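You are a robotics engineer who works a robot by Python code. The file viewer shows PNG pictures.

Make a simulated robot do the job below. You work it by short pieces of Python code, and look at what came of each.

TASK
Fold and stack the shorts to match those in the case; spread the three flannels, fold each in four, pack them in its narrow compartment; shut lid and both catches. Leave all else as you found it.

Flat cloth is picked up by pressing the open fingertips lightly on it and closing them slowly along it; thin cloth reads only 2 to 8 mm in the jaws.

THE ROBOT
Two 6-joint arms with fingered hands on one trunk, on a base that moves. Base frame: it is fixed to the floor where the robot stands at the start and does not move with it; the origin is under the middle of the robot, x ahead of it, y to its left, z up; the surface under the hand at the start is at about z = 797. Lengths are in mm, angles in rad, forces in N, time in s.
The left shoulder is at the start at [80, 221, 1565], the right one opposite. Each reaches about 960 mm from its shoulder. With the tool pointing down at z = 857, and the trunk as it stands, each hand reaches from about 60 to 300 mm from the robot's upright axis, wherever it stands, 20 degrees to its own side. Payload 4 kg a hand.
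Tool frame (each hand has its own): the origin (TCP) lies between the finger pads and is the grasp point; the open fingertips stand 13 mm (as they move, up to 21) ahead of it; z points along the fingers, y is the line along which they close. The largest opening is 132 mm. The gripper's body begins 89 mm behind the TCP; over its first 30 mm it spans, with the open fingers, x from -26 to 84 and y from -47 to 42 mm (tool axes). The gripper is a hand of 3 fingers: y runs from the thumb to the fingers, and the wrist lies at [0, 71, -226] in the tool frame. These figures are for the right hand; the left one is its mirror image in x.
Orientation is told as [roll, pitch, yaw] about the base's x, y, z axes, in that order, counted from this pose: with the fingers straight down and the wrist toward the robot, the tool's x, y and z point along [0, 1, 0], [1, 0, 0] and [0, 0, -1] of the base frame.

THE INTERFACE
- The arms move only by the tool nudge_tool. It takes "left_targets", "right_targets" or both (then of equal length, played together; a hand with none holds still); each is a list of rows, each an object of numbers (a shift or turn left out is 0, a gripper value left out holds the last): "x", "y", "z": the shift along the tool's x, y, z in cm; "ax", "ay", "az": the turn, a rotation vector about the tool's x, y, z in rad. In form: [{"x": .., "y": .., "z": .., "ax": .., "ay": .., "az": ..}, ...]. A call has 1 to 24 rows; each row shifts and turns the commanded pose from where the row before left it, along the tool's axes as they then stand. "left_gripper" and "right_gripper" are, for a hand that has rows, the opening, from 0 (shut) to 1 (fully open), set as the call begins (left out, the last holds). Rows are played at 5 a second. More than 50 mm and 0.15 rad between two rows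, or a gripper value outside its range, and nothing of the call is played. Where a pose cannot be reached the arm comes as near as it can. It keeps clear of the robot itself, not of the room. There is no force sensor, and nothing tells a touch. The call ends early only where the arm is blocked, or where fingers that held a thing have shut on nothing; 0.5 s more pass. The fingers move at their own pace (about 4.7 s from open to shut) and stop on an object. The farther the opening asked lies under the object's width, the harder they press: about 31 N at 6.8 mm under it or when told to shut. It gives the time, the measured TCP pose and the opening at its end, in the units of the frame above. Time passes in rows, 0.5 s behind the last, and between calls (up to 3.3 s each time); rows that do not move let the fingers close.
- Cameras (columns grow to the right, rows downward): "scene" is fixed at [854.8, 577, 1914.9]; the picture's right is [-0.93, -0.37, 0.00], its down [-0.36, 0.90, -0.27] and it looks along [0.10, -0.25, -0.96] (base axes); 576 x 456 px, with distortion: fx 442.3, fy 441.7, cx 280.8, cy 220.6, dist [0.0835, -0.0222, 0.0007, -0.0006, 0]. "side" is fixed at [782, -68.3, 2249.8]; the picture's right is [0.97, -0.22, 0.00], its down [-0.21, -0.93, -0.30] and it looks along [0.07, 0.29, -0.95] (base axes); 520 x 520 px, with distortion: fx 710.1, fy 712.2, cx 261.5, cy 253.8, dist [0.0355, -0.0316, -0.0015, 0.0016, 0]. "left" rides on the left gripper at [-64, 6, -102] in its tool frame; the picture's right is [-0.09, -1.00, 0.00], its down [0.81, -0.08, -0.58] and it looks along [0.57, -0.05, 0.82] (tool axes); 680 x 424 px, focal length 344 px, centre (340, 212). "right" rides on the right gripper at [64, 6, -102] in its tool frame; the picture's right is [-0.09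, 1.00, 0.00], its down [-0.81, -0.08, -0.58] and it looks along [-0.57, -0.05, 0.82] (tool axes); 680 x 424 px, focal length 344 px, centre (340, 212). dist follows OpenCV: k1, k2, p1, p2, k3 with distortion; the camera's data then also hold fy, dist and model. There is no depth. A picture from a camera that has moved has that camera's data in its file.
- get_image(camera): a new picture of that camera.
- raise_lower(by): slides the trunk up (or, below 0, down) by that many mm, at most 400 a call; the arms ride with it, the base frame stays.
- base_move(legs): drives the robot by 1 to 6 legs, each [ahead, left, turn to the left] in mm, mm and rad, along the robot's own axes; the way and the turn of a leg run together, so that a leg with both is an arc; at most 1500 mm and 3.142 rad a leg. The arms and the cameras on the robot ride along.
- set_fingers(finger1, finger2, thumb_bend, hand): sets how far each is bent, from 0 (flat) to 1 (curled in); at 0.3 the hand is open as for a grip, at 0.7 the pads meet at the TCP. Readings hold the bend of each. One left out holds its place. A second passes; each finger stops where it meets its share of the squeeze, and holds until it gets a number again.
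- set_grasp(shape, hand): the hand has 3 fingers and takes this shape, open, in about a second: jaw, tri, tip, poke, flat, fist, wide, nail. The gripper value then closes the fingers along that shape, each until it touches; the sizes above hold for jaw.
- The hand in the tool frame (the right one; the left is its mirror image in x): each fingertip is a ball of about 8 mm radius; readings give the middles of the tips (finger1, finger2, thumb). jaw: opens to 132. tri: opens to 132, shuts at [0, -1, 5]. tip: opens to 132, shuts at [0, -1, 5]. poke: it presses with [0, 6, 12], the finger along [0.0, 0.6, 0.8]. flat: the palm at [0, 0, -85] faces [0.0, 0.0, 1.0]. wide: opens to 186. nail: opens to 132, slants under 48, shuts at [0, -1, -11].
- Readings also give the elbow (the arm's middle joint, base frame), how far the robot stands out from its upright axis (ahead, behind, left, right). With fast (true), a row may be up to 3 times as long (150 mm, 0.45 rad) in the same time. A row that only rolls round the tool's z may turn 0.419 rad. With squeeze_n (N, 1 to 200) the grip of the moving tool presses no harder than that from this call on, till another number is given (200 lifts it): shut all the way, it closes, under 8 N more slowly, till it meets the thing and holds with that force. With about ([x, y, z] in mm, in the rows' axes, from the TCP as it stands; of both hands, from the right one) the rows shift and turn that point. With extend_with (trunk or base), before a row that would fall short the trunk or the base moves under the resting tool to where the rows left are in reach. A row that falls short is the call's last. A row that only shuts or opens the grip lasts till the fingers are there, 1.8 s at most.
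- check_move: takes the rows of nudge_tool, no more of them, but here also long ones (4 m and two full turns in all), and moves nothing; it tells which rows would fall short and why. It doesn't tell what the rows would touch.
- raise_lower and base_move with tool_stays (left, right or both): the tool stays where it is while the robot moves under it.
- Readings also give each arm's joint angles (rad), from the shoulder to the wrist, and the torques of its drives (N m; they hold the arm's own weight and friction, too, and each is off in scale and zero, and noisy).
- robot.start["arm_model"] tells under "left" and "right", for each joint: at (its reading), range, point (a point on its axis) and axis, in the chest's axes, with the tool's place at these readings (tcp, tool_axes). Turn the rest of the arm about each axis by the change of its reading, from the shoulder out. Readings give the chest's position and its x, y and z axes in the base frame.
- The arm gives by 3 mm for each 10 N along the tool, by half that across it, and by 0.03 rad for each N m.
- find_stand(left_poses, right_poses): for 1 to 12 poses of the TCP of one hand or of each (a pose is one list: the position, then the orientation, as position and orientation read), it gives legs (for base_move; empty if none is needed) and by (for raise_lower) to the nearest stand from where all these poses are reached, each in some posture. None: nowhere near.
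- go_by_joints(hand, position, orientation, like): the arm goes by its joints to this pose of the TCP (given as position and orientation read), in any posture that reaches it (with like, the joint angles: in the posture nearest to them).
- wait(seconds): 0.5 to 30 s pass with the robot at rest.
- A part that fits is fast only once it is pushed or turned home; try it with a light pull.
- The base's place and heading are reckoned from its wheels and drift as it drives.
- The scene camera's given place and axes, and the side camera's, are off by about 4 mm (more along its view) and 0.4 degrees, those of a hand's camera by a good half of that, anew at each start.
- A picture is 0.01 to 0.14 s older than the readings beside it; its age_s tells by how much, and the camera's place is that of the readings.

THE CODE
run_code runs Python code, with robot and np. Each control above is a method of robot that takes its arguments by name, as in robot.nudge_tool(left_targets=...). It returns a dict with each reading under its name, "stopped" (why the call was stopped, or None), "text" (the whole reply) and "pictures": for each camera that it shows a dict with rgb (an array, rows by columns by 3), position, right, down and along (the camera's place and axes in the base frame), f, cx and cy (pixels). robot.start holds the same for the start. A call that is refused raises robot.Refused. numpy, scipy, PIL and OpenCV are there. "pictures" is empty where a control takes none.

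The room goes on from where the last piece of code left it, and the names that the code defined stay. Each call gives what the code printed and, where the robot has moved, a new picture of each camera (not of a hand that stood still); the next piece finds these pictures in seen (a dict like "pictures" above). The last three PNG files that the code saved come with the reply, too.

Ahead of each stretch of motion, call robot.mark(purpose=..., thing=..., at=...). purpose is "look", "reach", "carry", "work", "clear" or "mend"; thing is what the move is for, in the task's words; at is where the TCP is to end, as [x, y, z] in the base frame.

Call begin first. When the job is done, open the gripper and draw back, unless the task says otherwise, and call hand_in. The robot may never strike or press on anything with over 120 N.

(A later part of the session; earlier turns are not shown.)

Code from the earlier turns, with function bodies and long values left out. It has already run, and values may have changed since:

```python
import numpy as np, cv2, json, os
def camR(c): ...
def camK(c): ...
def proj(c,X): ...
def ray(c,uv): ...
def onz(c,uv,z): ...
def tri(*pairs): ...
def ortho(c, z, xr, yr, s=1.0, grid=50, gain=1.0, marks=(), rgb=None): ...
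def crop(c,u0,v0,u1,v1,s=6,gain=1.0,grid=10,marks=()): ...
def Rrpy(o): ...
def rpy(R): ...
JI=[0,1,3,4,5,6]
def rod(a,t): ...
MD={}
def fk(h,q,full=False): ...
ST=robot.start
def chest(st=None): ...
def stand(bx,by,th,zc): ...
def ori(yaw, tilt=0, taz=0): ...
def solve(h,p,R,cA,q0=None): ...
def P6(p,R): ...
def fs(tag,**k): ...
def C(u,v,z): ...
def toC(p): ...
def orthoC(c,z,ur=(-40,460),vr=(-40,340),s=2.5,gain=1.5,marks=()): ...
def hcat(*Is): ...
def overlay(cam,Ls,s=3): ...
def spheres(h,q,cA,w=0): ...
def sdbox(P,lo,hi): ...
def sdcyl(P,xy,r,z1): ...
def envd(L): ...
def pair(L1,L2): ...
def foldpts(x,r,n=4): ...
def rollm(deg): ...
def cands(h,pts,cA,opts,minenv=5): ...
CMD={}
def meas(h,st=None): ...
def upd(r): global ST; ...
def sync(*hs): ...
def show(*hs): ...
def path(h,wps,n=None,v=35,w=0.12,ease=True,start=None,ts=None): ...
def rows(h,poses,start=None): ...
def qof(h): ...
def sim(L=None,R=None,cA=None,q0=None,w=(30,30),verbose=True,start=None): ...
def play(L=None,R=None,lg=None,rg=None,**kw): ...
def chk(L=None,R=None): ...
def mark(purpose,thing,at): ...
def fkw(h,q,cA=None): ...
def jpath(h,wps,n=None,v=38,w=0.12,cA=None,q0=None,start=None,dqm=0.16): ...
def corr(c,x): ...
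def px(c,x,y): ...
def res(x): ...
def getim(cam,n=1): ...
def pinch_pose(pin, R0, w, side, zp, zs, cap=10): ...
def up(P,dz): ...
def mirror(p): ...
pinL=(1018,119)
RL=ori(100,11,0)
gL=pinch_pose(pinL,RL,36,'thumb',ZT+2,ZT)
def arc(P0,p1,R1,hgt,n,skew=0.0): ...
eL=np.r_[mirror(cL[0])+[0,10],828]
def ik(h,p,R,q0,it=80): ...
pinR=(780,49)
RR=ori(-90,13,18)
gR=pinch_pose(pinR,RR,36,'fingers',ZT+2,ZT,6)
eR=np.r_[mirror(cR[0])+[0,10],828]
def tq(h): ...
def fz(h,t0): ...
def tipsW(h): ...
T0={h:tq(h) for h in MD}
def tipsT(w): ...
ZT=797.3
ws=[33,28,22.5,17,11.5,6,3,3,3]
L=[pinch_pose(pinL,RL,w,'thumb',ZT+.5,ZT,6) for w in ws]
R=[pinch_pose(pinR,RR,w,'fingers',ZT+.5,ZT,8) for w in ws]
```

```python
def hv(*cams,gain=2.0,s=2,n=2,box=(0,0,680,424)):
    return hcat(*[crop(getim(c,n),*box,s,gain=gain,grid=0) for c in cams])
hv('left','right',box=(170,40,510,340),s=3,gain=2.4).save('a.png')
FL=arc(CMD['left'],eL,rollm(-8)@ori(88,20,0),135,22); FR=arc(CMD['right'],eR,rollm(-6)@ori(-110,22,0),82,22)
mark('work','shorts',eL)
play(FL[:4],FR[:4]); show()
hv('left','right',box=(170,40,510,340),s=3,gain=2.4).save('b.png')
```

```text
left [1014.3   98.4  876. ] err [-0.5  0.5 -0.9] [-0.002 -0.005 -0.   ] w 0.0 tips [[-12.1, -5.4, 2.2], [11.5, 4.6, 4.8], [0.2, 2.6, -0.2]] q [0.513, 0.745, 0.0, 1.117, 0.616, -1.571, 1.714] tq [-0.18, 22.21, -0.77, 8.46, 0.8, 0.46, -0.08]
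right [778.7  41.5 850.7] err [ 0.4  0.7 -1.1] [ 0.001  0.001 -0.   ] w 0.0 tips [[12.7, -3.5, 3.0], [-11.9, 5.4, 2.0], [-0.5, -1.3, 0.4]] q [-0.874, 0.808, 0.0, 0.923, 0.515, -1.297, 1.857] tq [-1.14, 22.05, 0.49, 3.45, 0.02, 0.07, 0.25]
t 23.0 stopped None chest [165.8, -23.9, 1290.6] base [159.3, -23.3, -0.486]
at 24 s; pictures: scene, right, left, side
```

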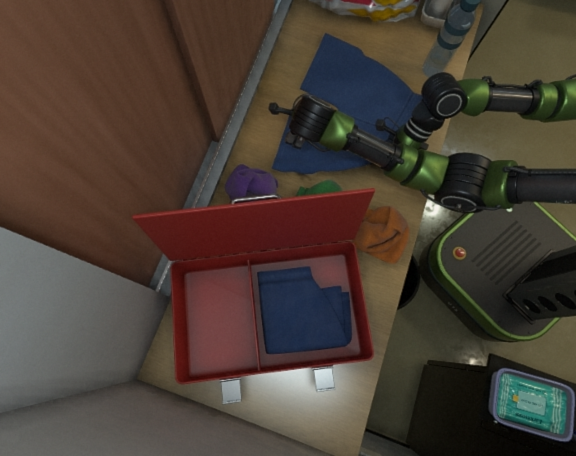

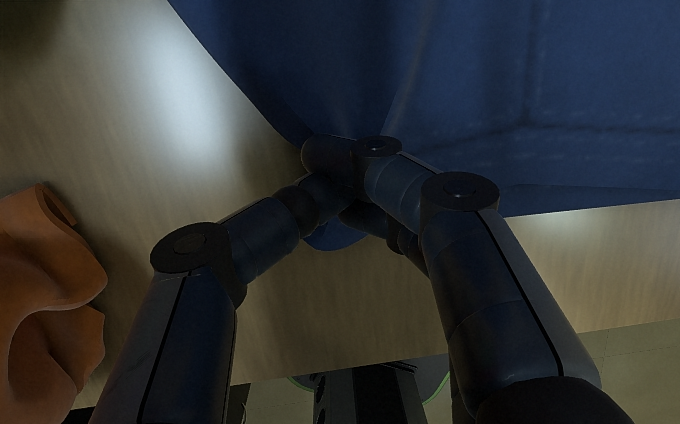

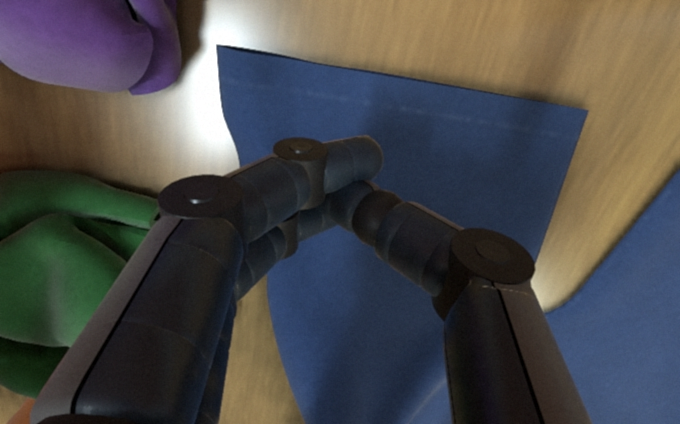

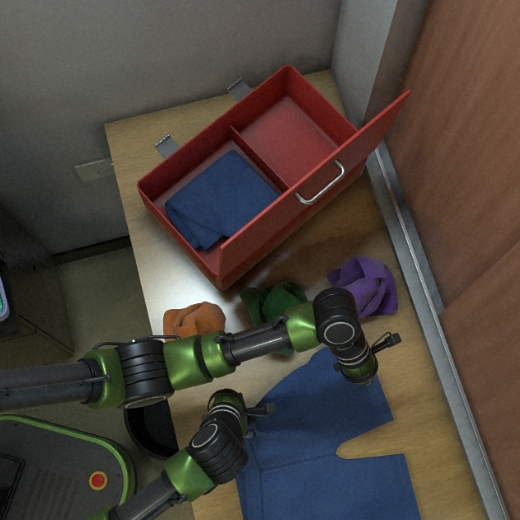

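View /workdir/runs/start0/a.png

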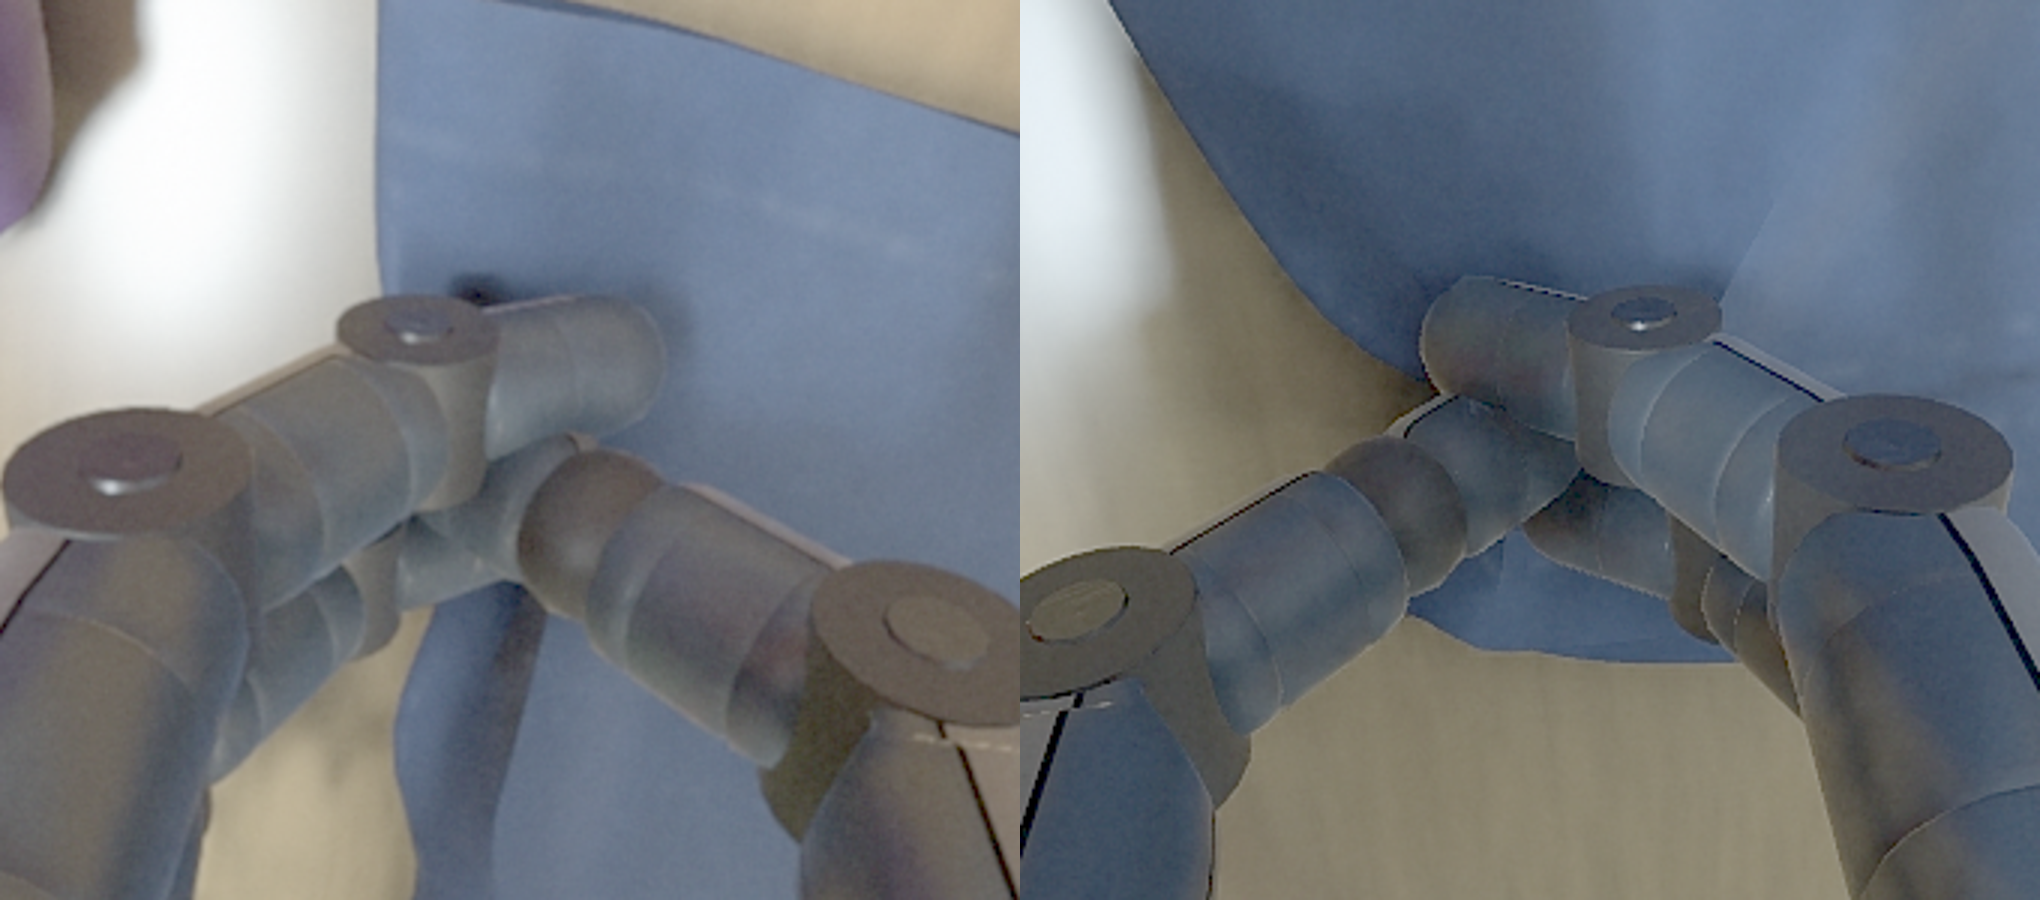

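View /workdir/runs/start0/b.png

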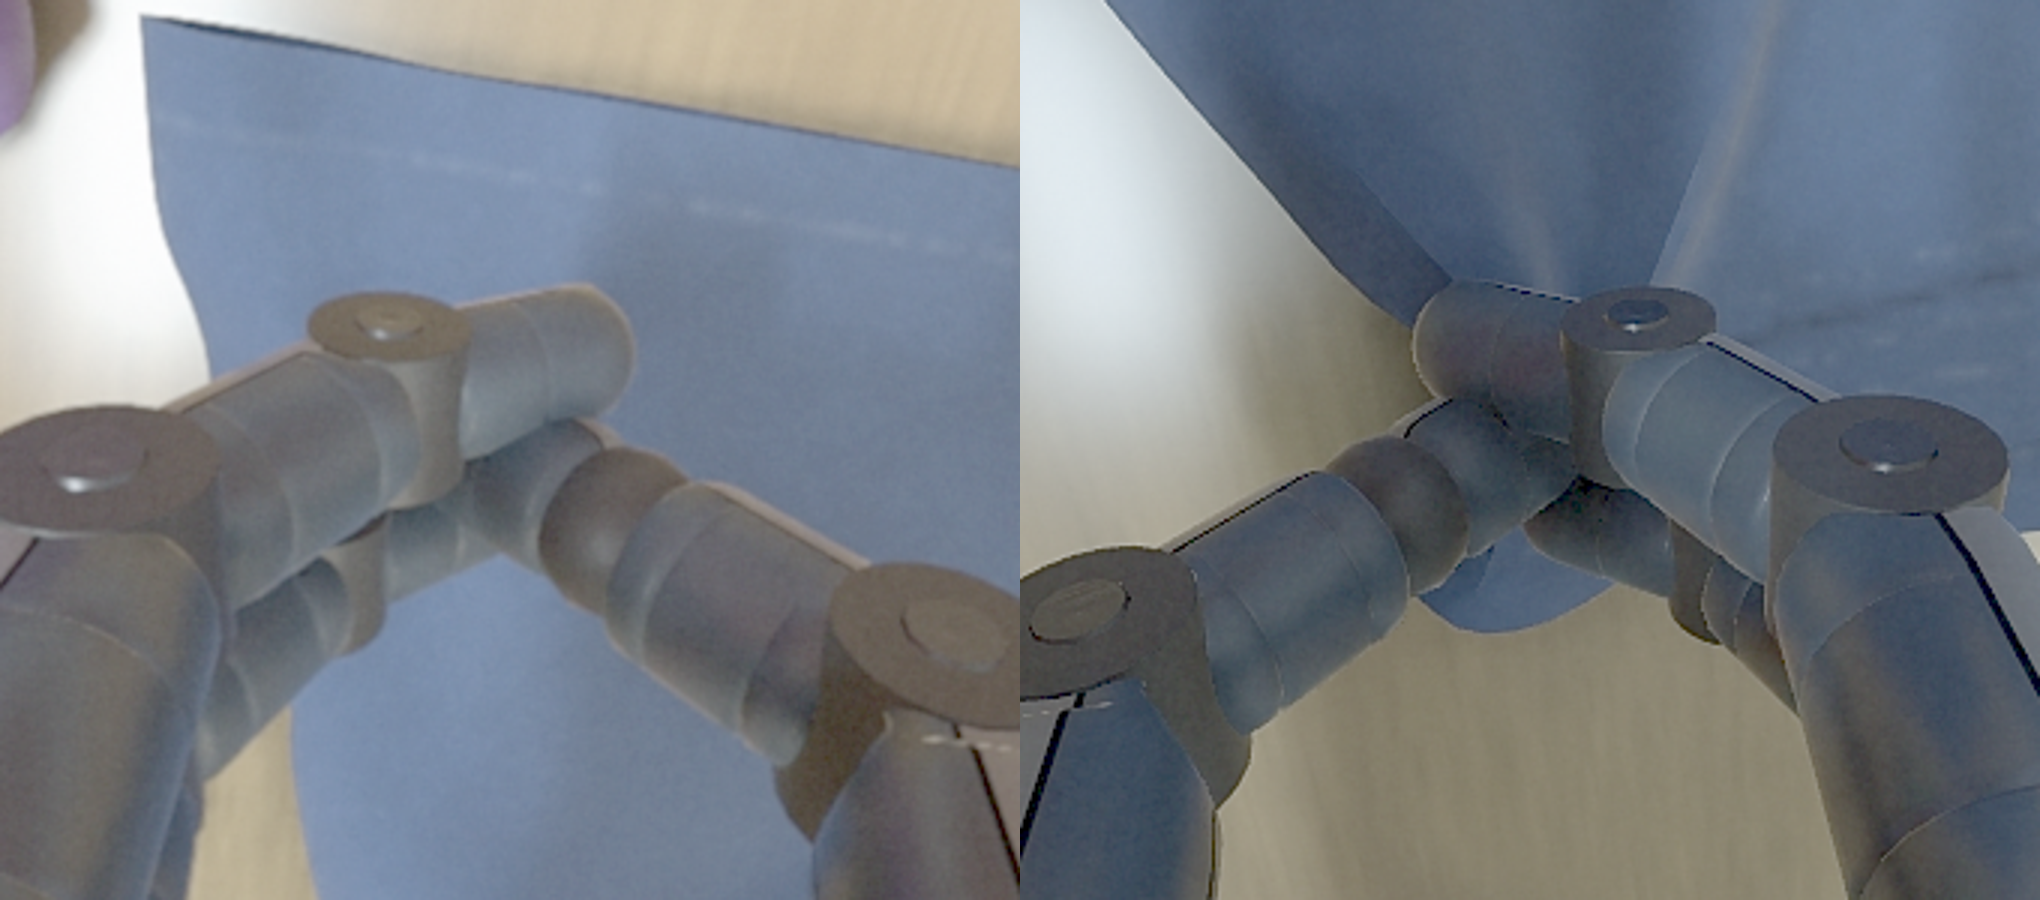

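```python
L1=getim('left',2); S1=getim('scene',3); D1=getim('side',3)
hcat(ortho(L1,802,(850,1120),(-100,220),2.2,gain=1.8),ortho(D1,802,(850,1120),(-100,220),2.2,gain=1.5)).save('a.png')
for yaw,tl in ((100,0),(100,3),(105,0),(110,0),(95,3)):
    g=pinch_pose((1020,85),ori(yaw,tl,0),48,'thumb',ZT,ZT); q,e,m=solve('left',*g,chest(),qof('left')); print(yaw,tl,g[0].round(1),round(e,4),q.round(2))
```

```text
100 0 [1014.3  117.4  810. ] 0.0 [ 0.56  0.97  0.51  0.67 -1.44  1.59]
100 3 [1014.1  117.3  810.3] 0.0001 [ 0.55  0.88  0.67  0.65 -1.46  1.62]
105 0 [1011.5  116.8  810. ] 0.0 [ 0.56  0.9   0.64  0.66 -1.43  1.7 ]
110 0 [1008.8  115.9  810. ] 0.0 [ 0.55  0.86  0.73  0.65 -1.41  1.8 ]
95 3 [1016.9  117.7  810.3] 0.0 [ 0.55  0.94  0.57  0.66 -1.47  1.52]
at 24 s; pictures: a.png
```

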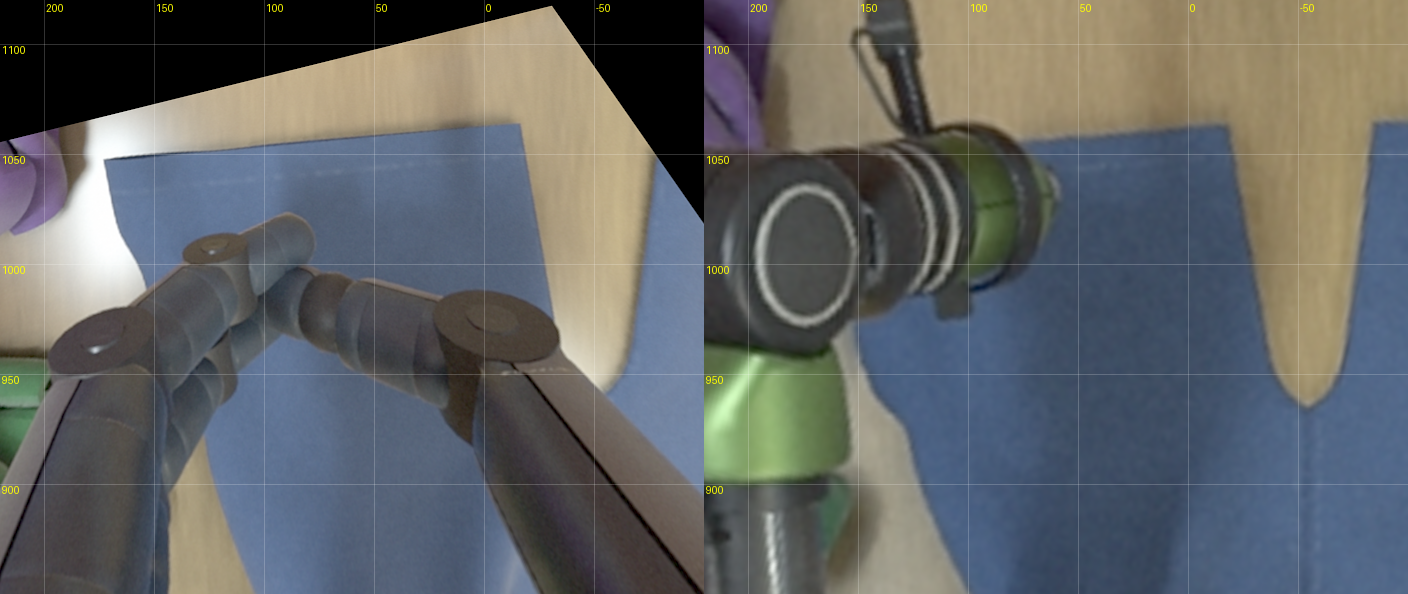

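```python
ZT=795.5
pinL=(1016,95); RL=ori(103,0,0)
gL=pinch_pose(pinL,RL,46,'thumb',ZT,ZT,5)
L=path('left',[up(gL,22),gL],n=10,ts=[2,3.2]); sim(L,None,w=(46,0))
mark('mend','shorts',gL[0])
T0['left']=tq('left')
play(L,None,lg=46); show('left'); print(fz('left',T0['left']),(tipsW('left')-[0,0,8]).round(1).tolist())
```

```text
left n 10 {'err': 0.0, 'marg': 0.437, 'env': (24, 'heapp', 7), 'dq': 0.097, 'step': 12.035, 'rot': 0.042, 'sing': 1.45} q [ 0.57  0.91  0.62  0.66 -1.45  1.66]
arm gap (37, 0)
left [1009.8  125.9  812.6] err [ 1.  -0.2  4.4] [-0.002 -0.003  0.001] w 47.2 tips [[-12.4, 31.4, 5.8], [11.9, 30.9, 4.8], [0.2, -32.2, 3.4]] q [0.571, 0.904, 0.0, 0.642, 0.665, -1.457, 1.669] tq [0.64, 19.28, -0.9, 6.01, -0.08, 0.3, -0.12]
t 25.9 stopped None chest [164.6, -24.1, 1290.8] base [159.3, -23.3, -0.486]
(array([ 0.82, -2.93, -2.45, -0.88, -0.16, -0.04]), 4.9) [[1014.8, 159.4, 799.7], [991.2, 153.4, 800.6], [1016.9, 94.6, 800.3]]
at 26 s; pictures: scene, left, side
```

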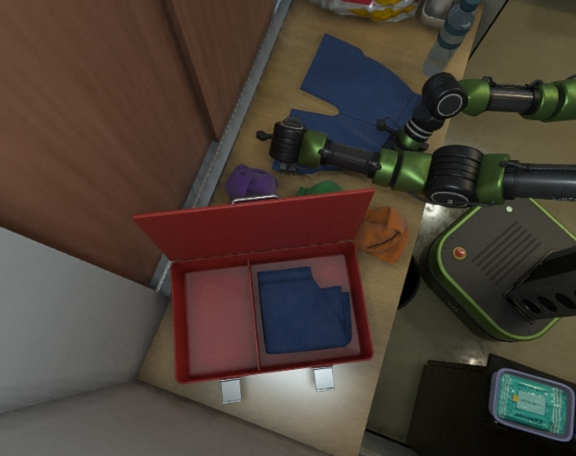

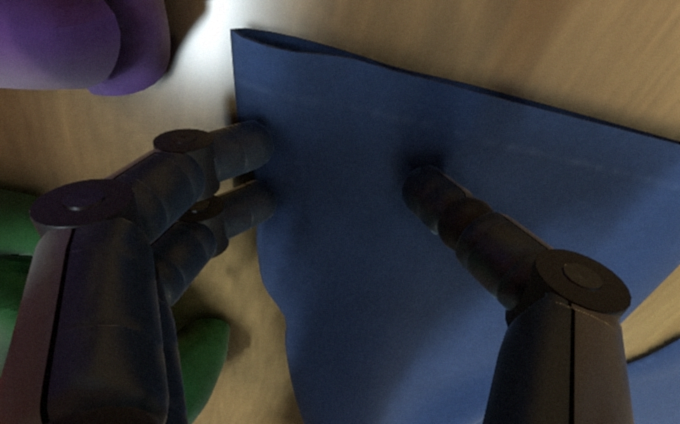

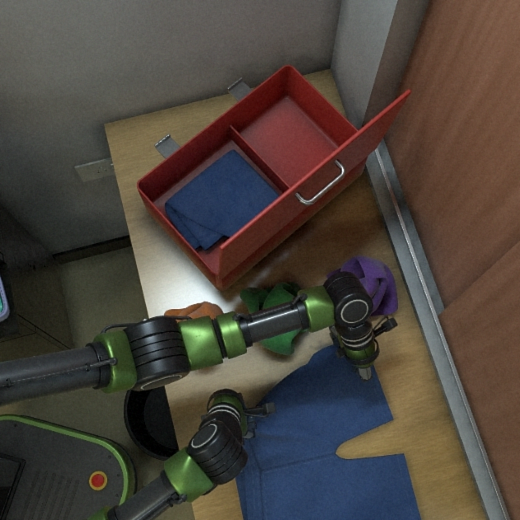

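```python
ws=[43,38,33,28,23,18,13,9,6,6,6]
L=[pinch_pose(pinL,RL,w,'thumb',ZT,ZT,4) for w in ws]
mark('mend','shorts',L[-1][0])
play(L,None,lg=0); show('left'); print(fz('left',T0['left']),(tipsW('left')-[0,0,8]).round(1).tolist())
```

```text
left [1015.1  106.6  812.7] err [1.7 0.2 4.5] [-0.003 -0.006 -0.004] w 1.4 tips [[-12.4, 5.1, 5.4], [11.9, 4.9, 5.4], [-0.2, -10.6, 3.7]] q [0.529, 0.937, 0.0, 0.583, 0.628, -1.417, 1.684] tq [-0.61, 18.54, -0.9, 5.68, 0.37, 0.48, -0.15]
t 28.7 stopped None chest [164.3, -24.1, 1290.6] base [159.3, -23.3, -0.486]
(array([-0.43, -3.67, -2.78, -0.43,  0.02, -0.07]), 5.9) [[1026.0, 114.7, 799.7], [1002.4, 109.1, 799.6], [1017.6, 96.6, 800.3]]
at 29 s; pictures: scene, left, side
```

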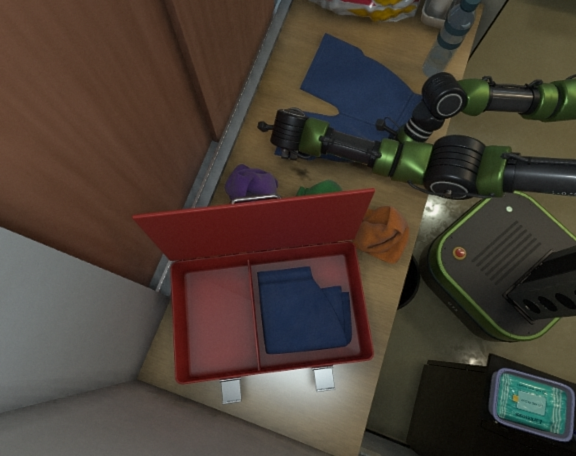

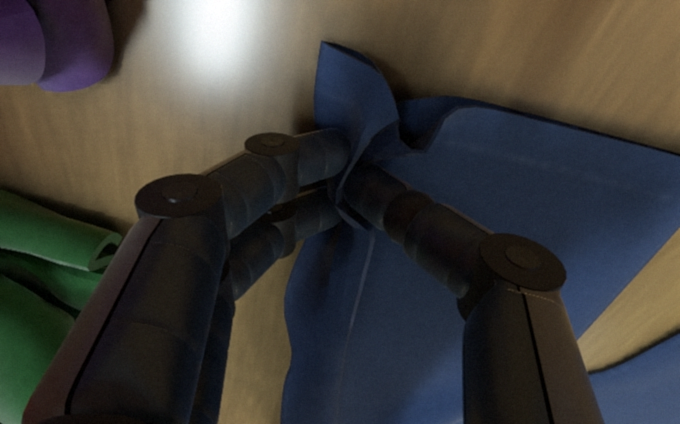

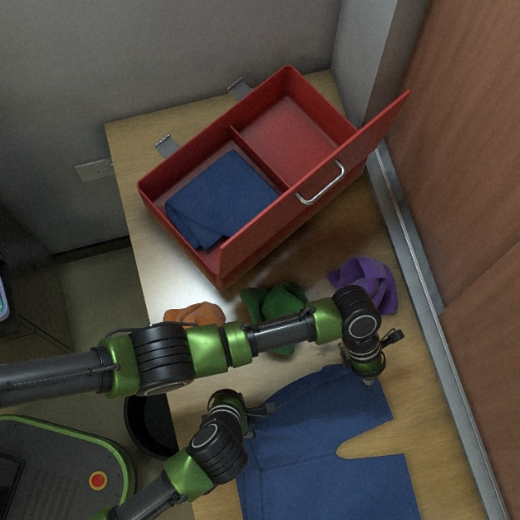

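```python
sync('left'); CMD['left']=(L[-1][0],L[-1][1])
eL=np.array([1020,-208,828.])
FL=arc(CMD['left'],eL,rollm(-6)@ori(88,20,0),118,22)
FR2=[FR[3]]*4+FR[4:]
k=19
q,rep,pm=sim(FL[:k],FR2[:k],w=(5,5)); print(FL[k-1][0],FR2[k-1][0])
mark('work','shorts',eL)
if pm[0]>15: play(FL[:k],FR2[:k]); show()
```

```text
left n 19 {'err': 0.0, 'marg': 0.415, 'env': (47, 'heapp', 0), 'dq': 0.083, 'step': 22.317, 'rot': 0.033, 'sing': 1.145} q [ 0.12  0.87  0.79  0.68 -1.15  1.69]
right n 19 {'err': 0.0, 'marg': 0.569, 'env': (26, 'bottle', 18), 'dq': 0.071, 'step': 15.475, 'rot': 0.027, 'sing': 1.296} q [-0.6   0.49  1.44  0.52 -1.31  1.88]
arm gap (35, 5)
[1019.69824123 -193.6970161   864.77742623] [ 773.77563719 -147.80567843  853.42926146]
left [1019.9 -192.9  863.7] err [ 0.2  0.8 -1.1] [-0.002 -0.004 -0.003] w 2.9 tips [[-12.5, 4.3, 4.4], [11.6, 4.2, 4.9], [0.5, -8.9, 1.6]] q [0.119, 0.853, 0.0, 0.826, 0.682, -1.154, 1.691] tq [-0.18, 23.32, -0.55, 9.71, 0.87, 0.67, -0.18]
right [ 774.1 -147.4  851.9] err [ 0.3  0.4 -1.5] [0.003 0.002 0.005] w 0.0 tips [[12.1, -4.2, 2.0], [-12.3, 7.8, 2.2], [0.0, 2.1, 0.1]] q [-0.604, 0.485, 0.0, 1.445, 0.525, -1.309, 1.88] tq [-0.51, 16.63, 0.22, 3.38, 0.12, 0.54, -0.04]
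t 33.5 stopped None chest [165.6, -25.5, 1290.6] base [159.4, -23.3, -0.486]
at 34 s; pictures: scene, right, left, side
```

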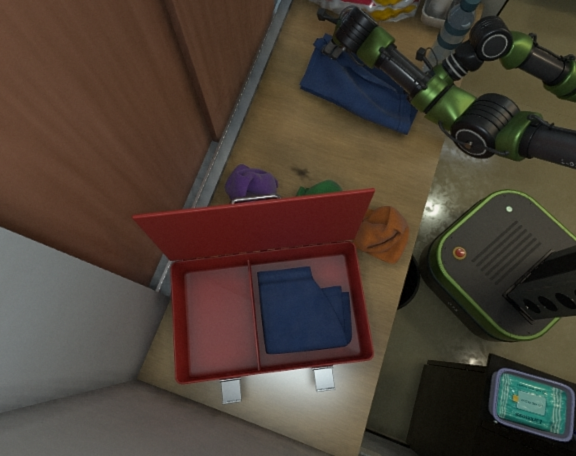

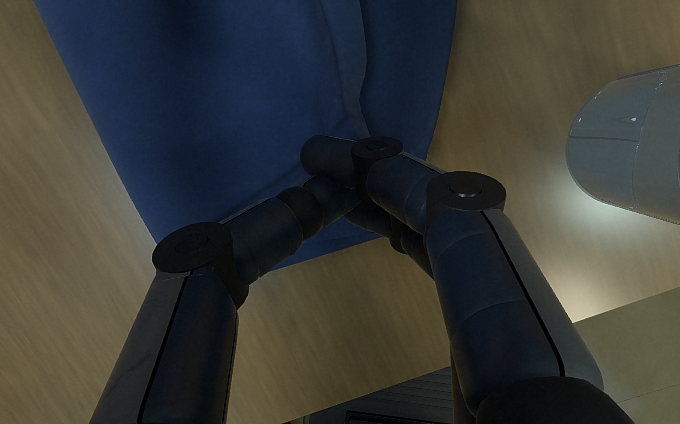

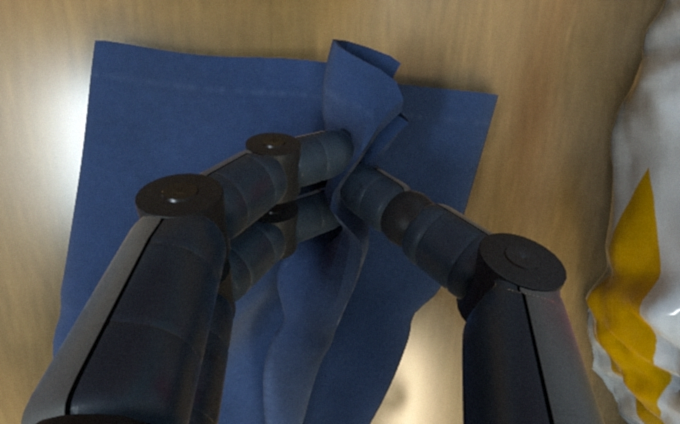

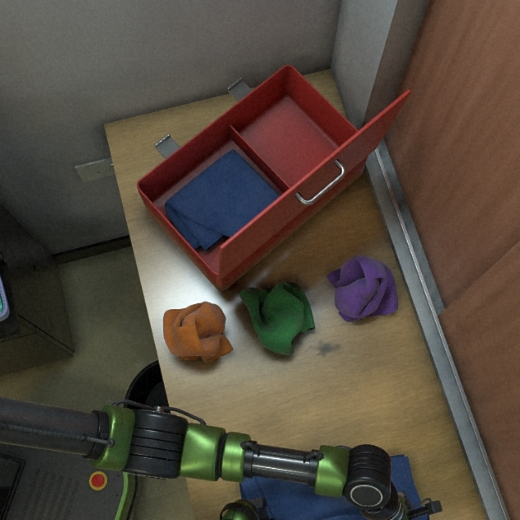

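```python
L1=getim('left',2); R1=getim('right',2); S1=getim('scene',4); D1=getim('side',3)
A_=((680,1120),(-330,30))
hcat(ortho(L1,802,*A_,2.2,gain=2),ortho(R1,802,*A_,2.2,gain=2.2)).save('a.png')
hcat(ortho(S1,805,*A_,2.2,gain=2),ortho(D1,805,*A_,2.2,gain=1.7)).save('b.png')
hv('left','right',box=(40,0,560,424),s=2,gain=2.2).save('c.png')
```

```text
at 34 s; pictures: a.png, b.png
```

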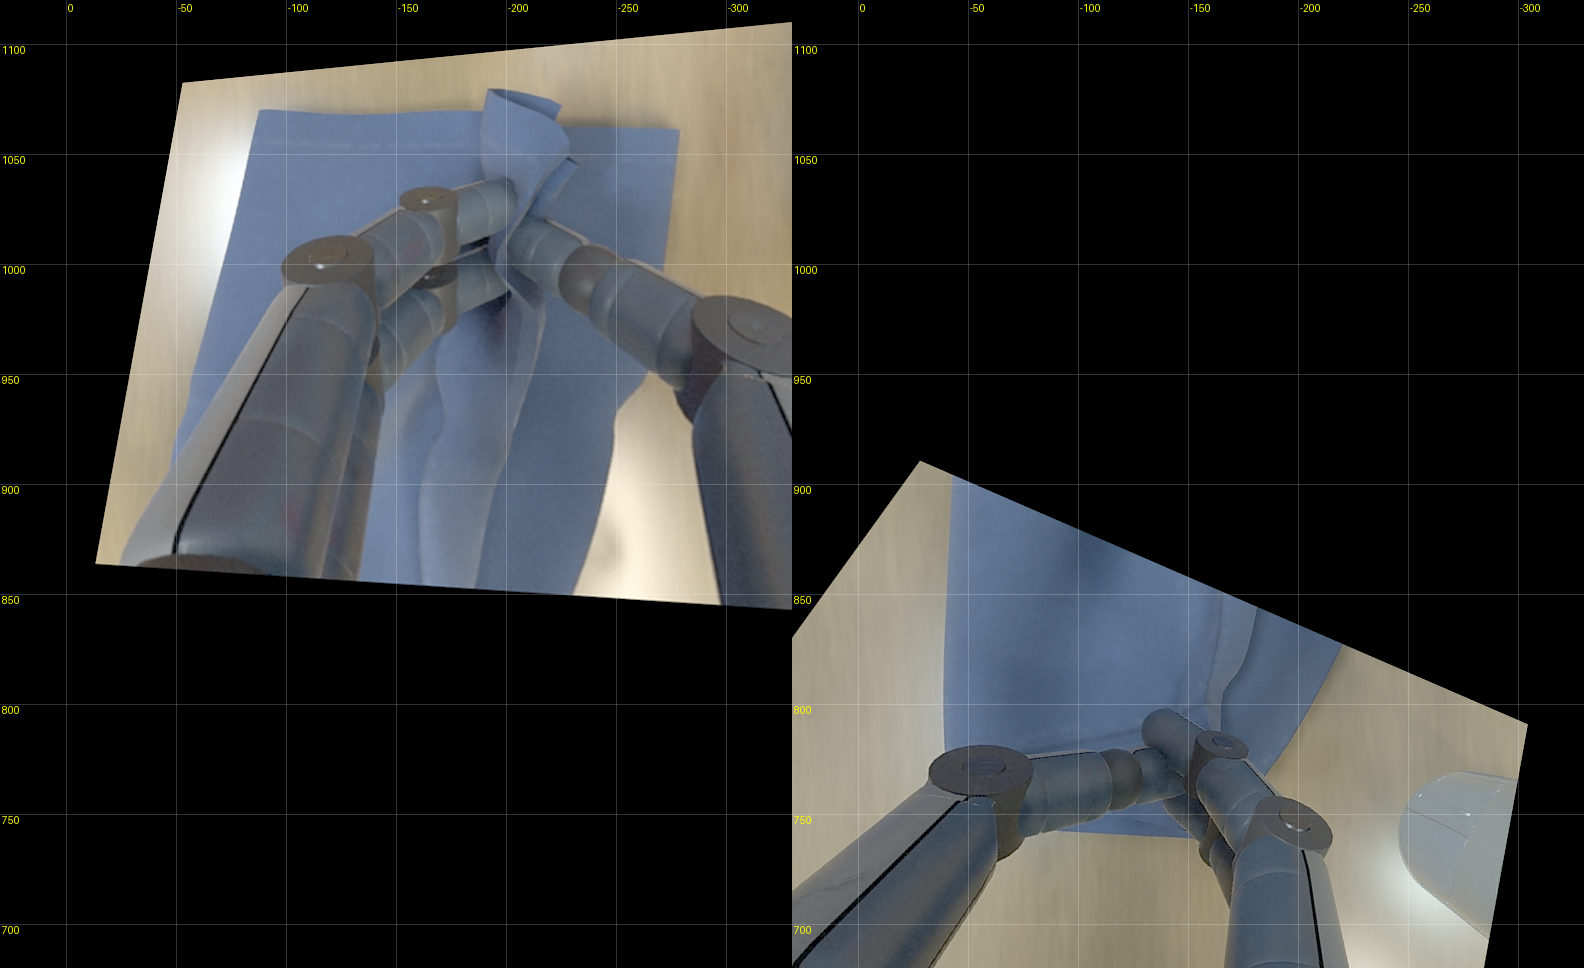

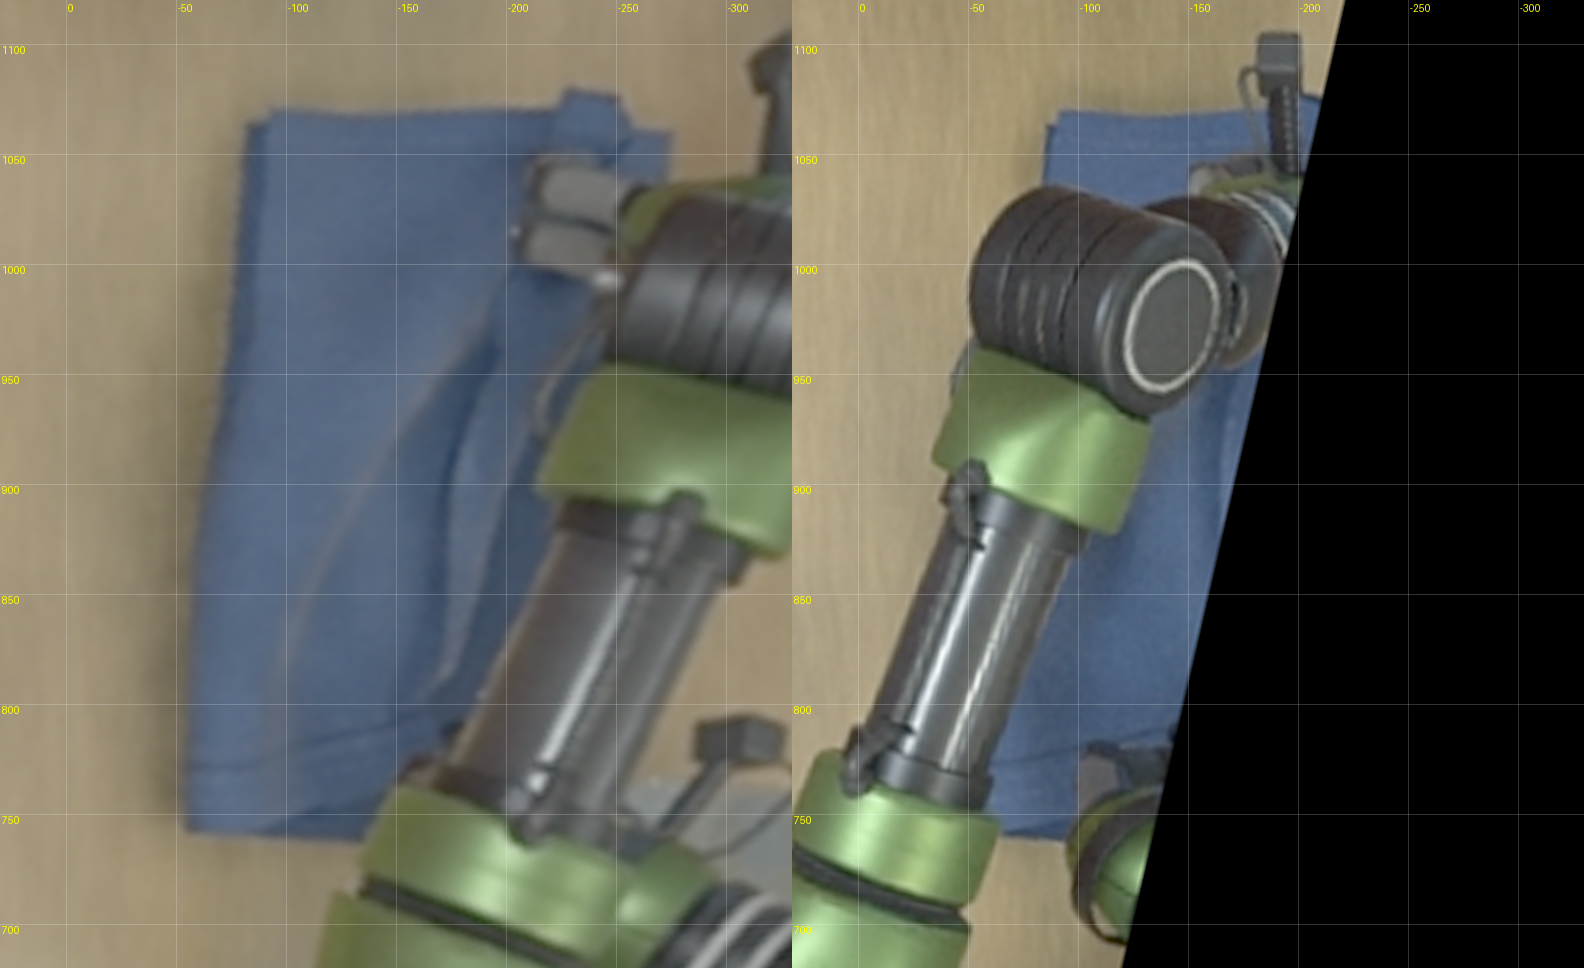

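```python
import inspect
BOT=[736,-277]
_envd=envd
def envd(L):
    e=_envd(L); b=float((sdcyl(L[:,:3],BOT,31,1062)-L[:,3]).min()); return min(e,(b,'bottle'))
RLe=rollm(-8)@ori(88,20,0); RRe=rollm(-16)@ori(-110,24,0)
dL=path('left',[([1016,-206,826],RLe)],n=5); dR=path('right',[([772,-161,824],RRe)],n=5)
q,_,_=sim(dL,dR,w=(5,5))
oL=path('left',[([1016,-226,828],RLe),([1012,-250,850],RLe),([985,-245,915],RLe)],n=13,start=dL[-1],ts=[6,9,13],ease=False)
oR=path('right',[([772,-168,827],rollm(-20)@ori(-110,24,0)),([768,-174,850],rollm(-24)@ori(-110,24,0)),([735,-150,915],rollm(-24)@ori(-110,24,0))],n=13,start=dR[-1],ts=[6,9,13],ease=False)
sim(oL,oR,q0=q,w=(40,26),start={'left':dL[-1],'right':dR[-1]})
```

```text
left n 5 {'err': 0.0, 'marg': 0.661, 'env': (99, 'table', 4), 'dq': 0.035, 'step': 12.569, 'rot': 0.014, 'sing': 1.039} q [ 0.11  0.86  0.7   0.76 -1.04  1.58]
right n 5 {'err': 0.0, 'marg': 0.705, 'env': (22, 'bottle', 0), 'dq': 0.053, 'step': 9.939, 'rot': 0.054, 'sing': 1.237} q [-0.65  0.45  1.42  0.35 -1.24  1.84]
arm gap (56, 2)
left n 13 {'err': 0.0, 'marg': 0.563, 'env': (52, 'bag', 8), 'dq': 0.109, 'step': 22.538, 'rot': 0.0, 'sing': 0.983} q [ 0.04  0.81  1.04  0.64 -1.22  1.86]
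right n 13 {'err': 0.0, 'marg': 0.484, 'env': (35, 'bottle', 8), 'dq': 0.063, 'step': 25.181, 'rot': 0.023, 'sing': 1.239} q [-0.74  0.45  1.69  0.17 -1.52  1.95]
arm gap (-7, 12)
at 34 s; pictures: none, as the robot has not moved
```

```python
dL=path('left',[([1018,-206,826],RLe)],n=5); dR=path('right',[([777,-161,824],RRe)],n=5)
q,_,_=sim(dL,dR,w=(5,5))
oL=path('left',[([1018,-226,828],RLe),([1016,-252,848],RLe),([1005,-255,900],RLe)],n=13,start=dL[-1],ts=[6,10,13],ease=False)
oR=path('right',[([777,-168,827],rollm(-19)@ori(-110,24,0)),([772,-176,848],rollm(-20)@ori(-110,24,0)),([722,-165,900],rollm(-15)@ori(-110,26,0))],n=13,start=dR[-1],ts=[6,9,13],ease=False)
q,rep,pm=sim(oL,oR,q0=q,w=(40,26),start={'left':dL[-1],'right':dR[-1]})
if pm[0]>10 and rep['right']['env'][0]>10:
    mark('work','shorts',dL[-1][0]); play(dL,dR)
    mark('clear','shorts',oL[-1][0]); play(oL,oR,lg=40,rg=26); show()
```

```text
left n 5 {'err': 0.0, 'marg': 0.641, 'env': (99, 'table', 4), 'dq': 0.041, 'step': 12.529, 'rot': 0.014, 'sing': 1.033} q [ 0.11  0.87  0.68  0.77 -1.03  1.57]
right n 5 {'err': 0.0, 'marg': 0.706, 'env': (22, 'bottle', 0), 'dq': 0.052, 'step': 9.973, 'rot': 0.054, 'sing': 1.23} q [-0.65  0.46  1.4   0.35 -1.23  1.84]
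arm gap (55, 4)
left n 13 {'err': 0.0, 'marg': 0.513, 'env': (47, 'bag', 12), 'dq': 0.1, 'step': 22.308, 'rot': 0.0, 'sing': 0.963} q [ 0.04  0.89  0.85  0.67 -1.13  1.78]
right n 13 {'err': 0.0, 'marg': 0.551, 'env': (29, 'bottle', 9), 'dq': 0.094, 'step': 24.242, 'rot': 0.023, 'sing': 1.231} q [-0.65  0.36  1.77  0.35 -1.46  1.92]
arm gap (32, 8)
left [1005.7 -254.4  899.8] err [ 0.7  0.6 -0.2] [0.002 0.004 0.003] w 41.0 tips [[-12.3, 27.9, 5.5], [11.5, 28.2, 4.8], [0.2, -28.9, 4.8]] q [0.035, 0.888, 0.0, 0.85, 0.661, -1.131, 1.785] tq [-0.39, 24.42, -0.66, 9.14, 0.65, 0.56, -0.06]
right [ 722.8 -164.1  899.2] err [ 0.8  0.9 -0.8] [ 0.     0.003 -0.   ] w 25.6 tips [[12.2, 20.4, 4.2], [-12.8, 21.3, 4.8], [0.2, -21.9, 4.2]] q [-0.654, 0.361, 0.0, 1.773, 0.344, -1.454, 1.923] tq [-0.76, 15.92, 0.38, 3.03, -0.22, 0.76, 0.05]
t 39.2 stopped None chest [165.3, -25.8, 1290.6] base [159.4, -23.3, -0.486]
at 39 s; pictures: scene, right, left, side
```

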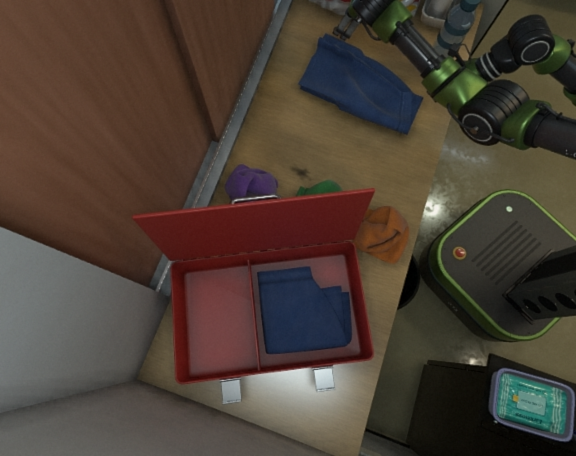

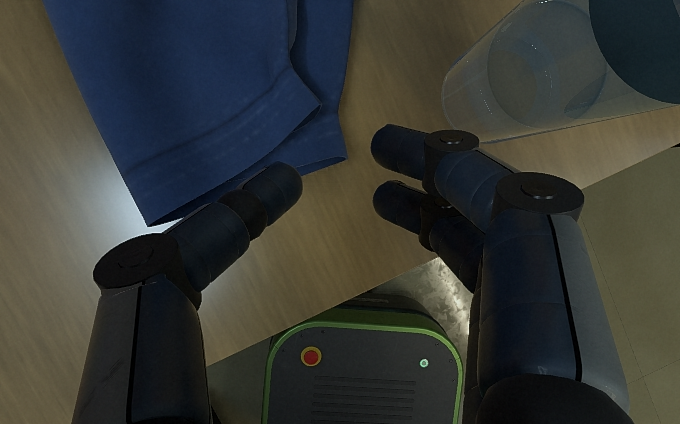

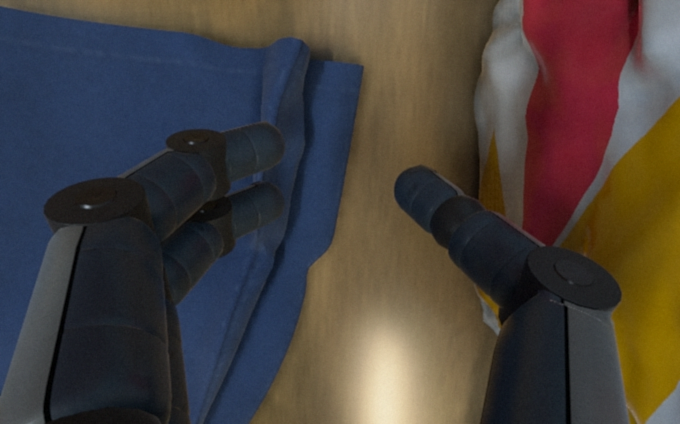

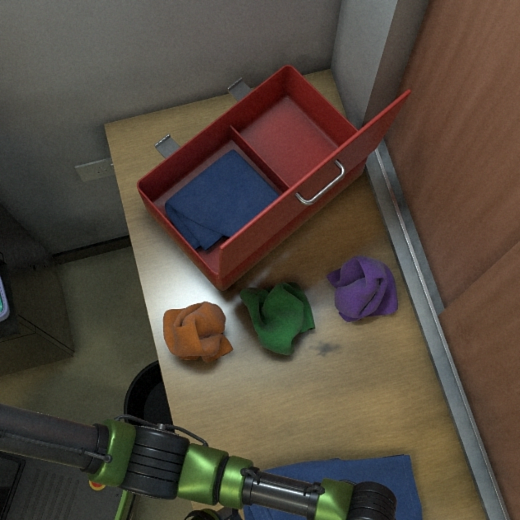

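```python
L1=getim('left',3); R1=getim('right',3); S1=getim('scene',6)
crop(L1,100,0,420,424,3,gain=2.2,grid=0).save('a.png')
crop(R1,30,0,400,260,4,gain=2.4,grid=0).save('b.png')
hcat(ortho(S1,806,*A_,2.2,gain=2),ortho(L1,806,*A_,2.2,gain=2)).save('c.png')
```

```text
at 39 s; pictures: a.png, b.png, c.png
```

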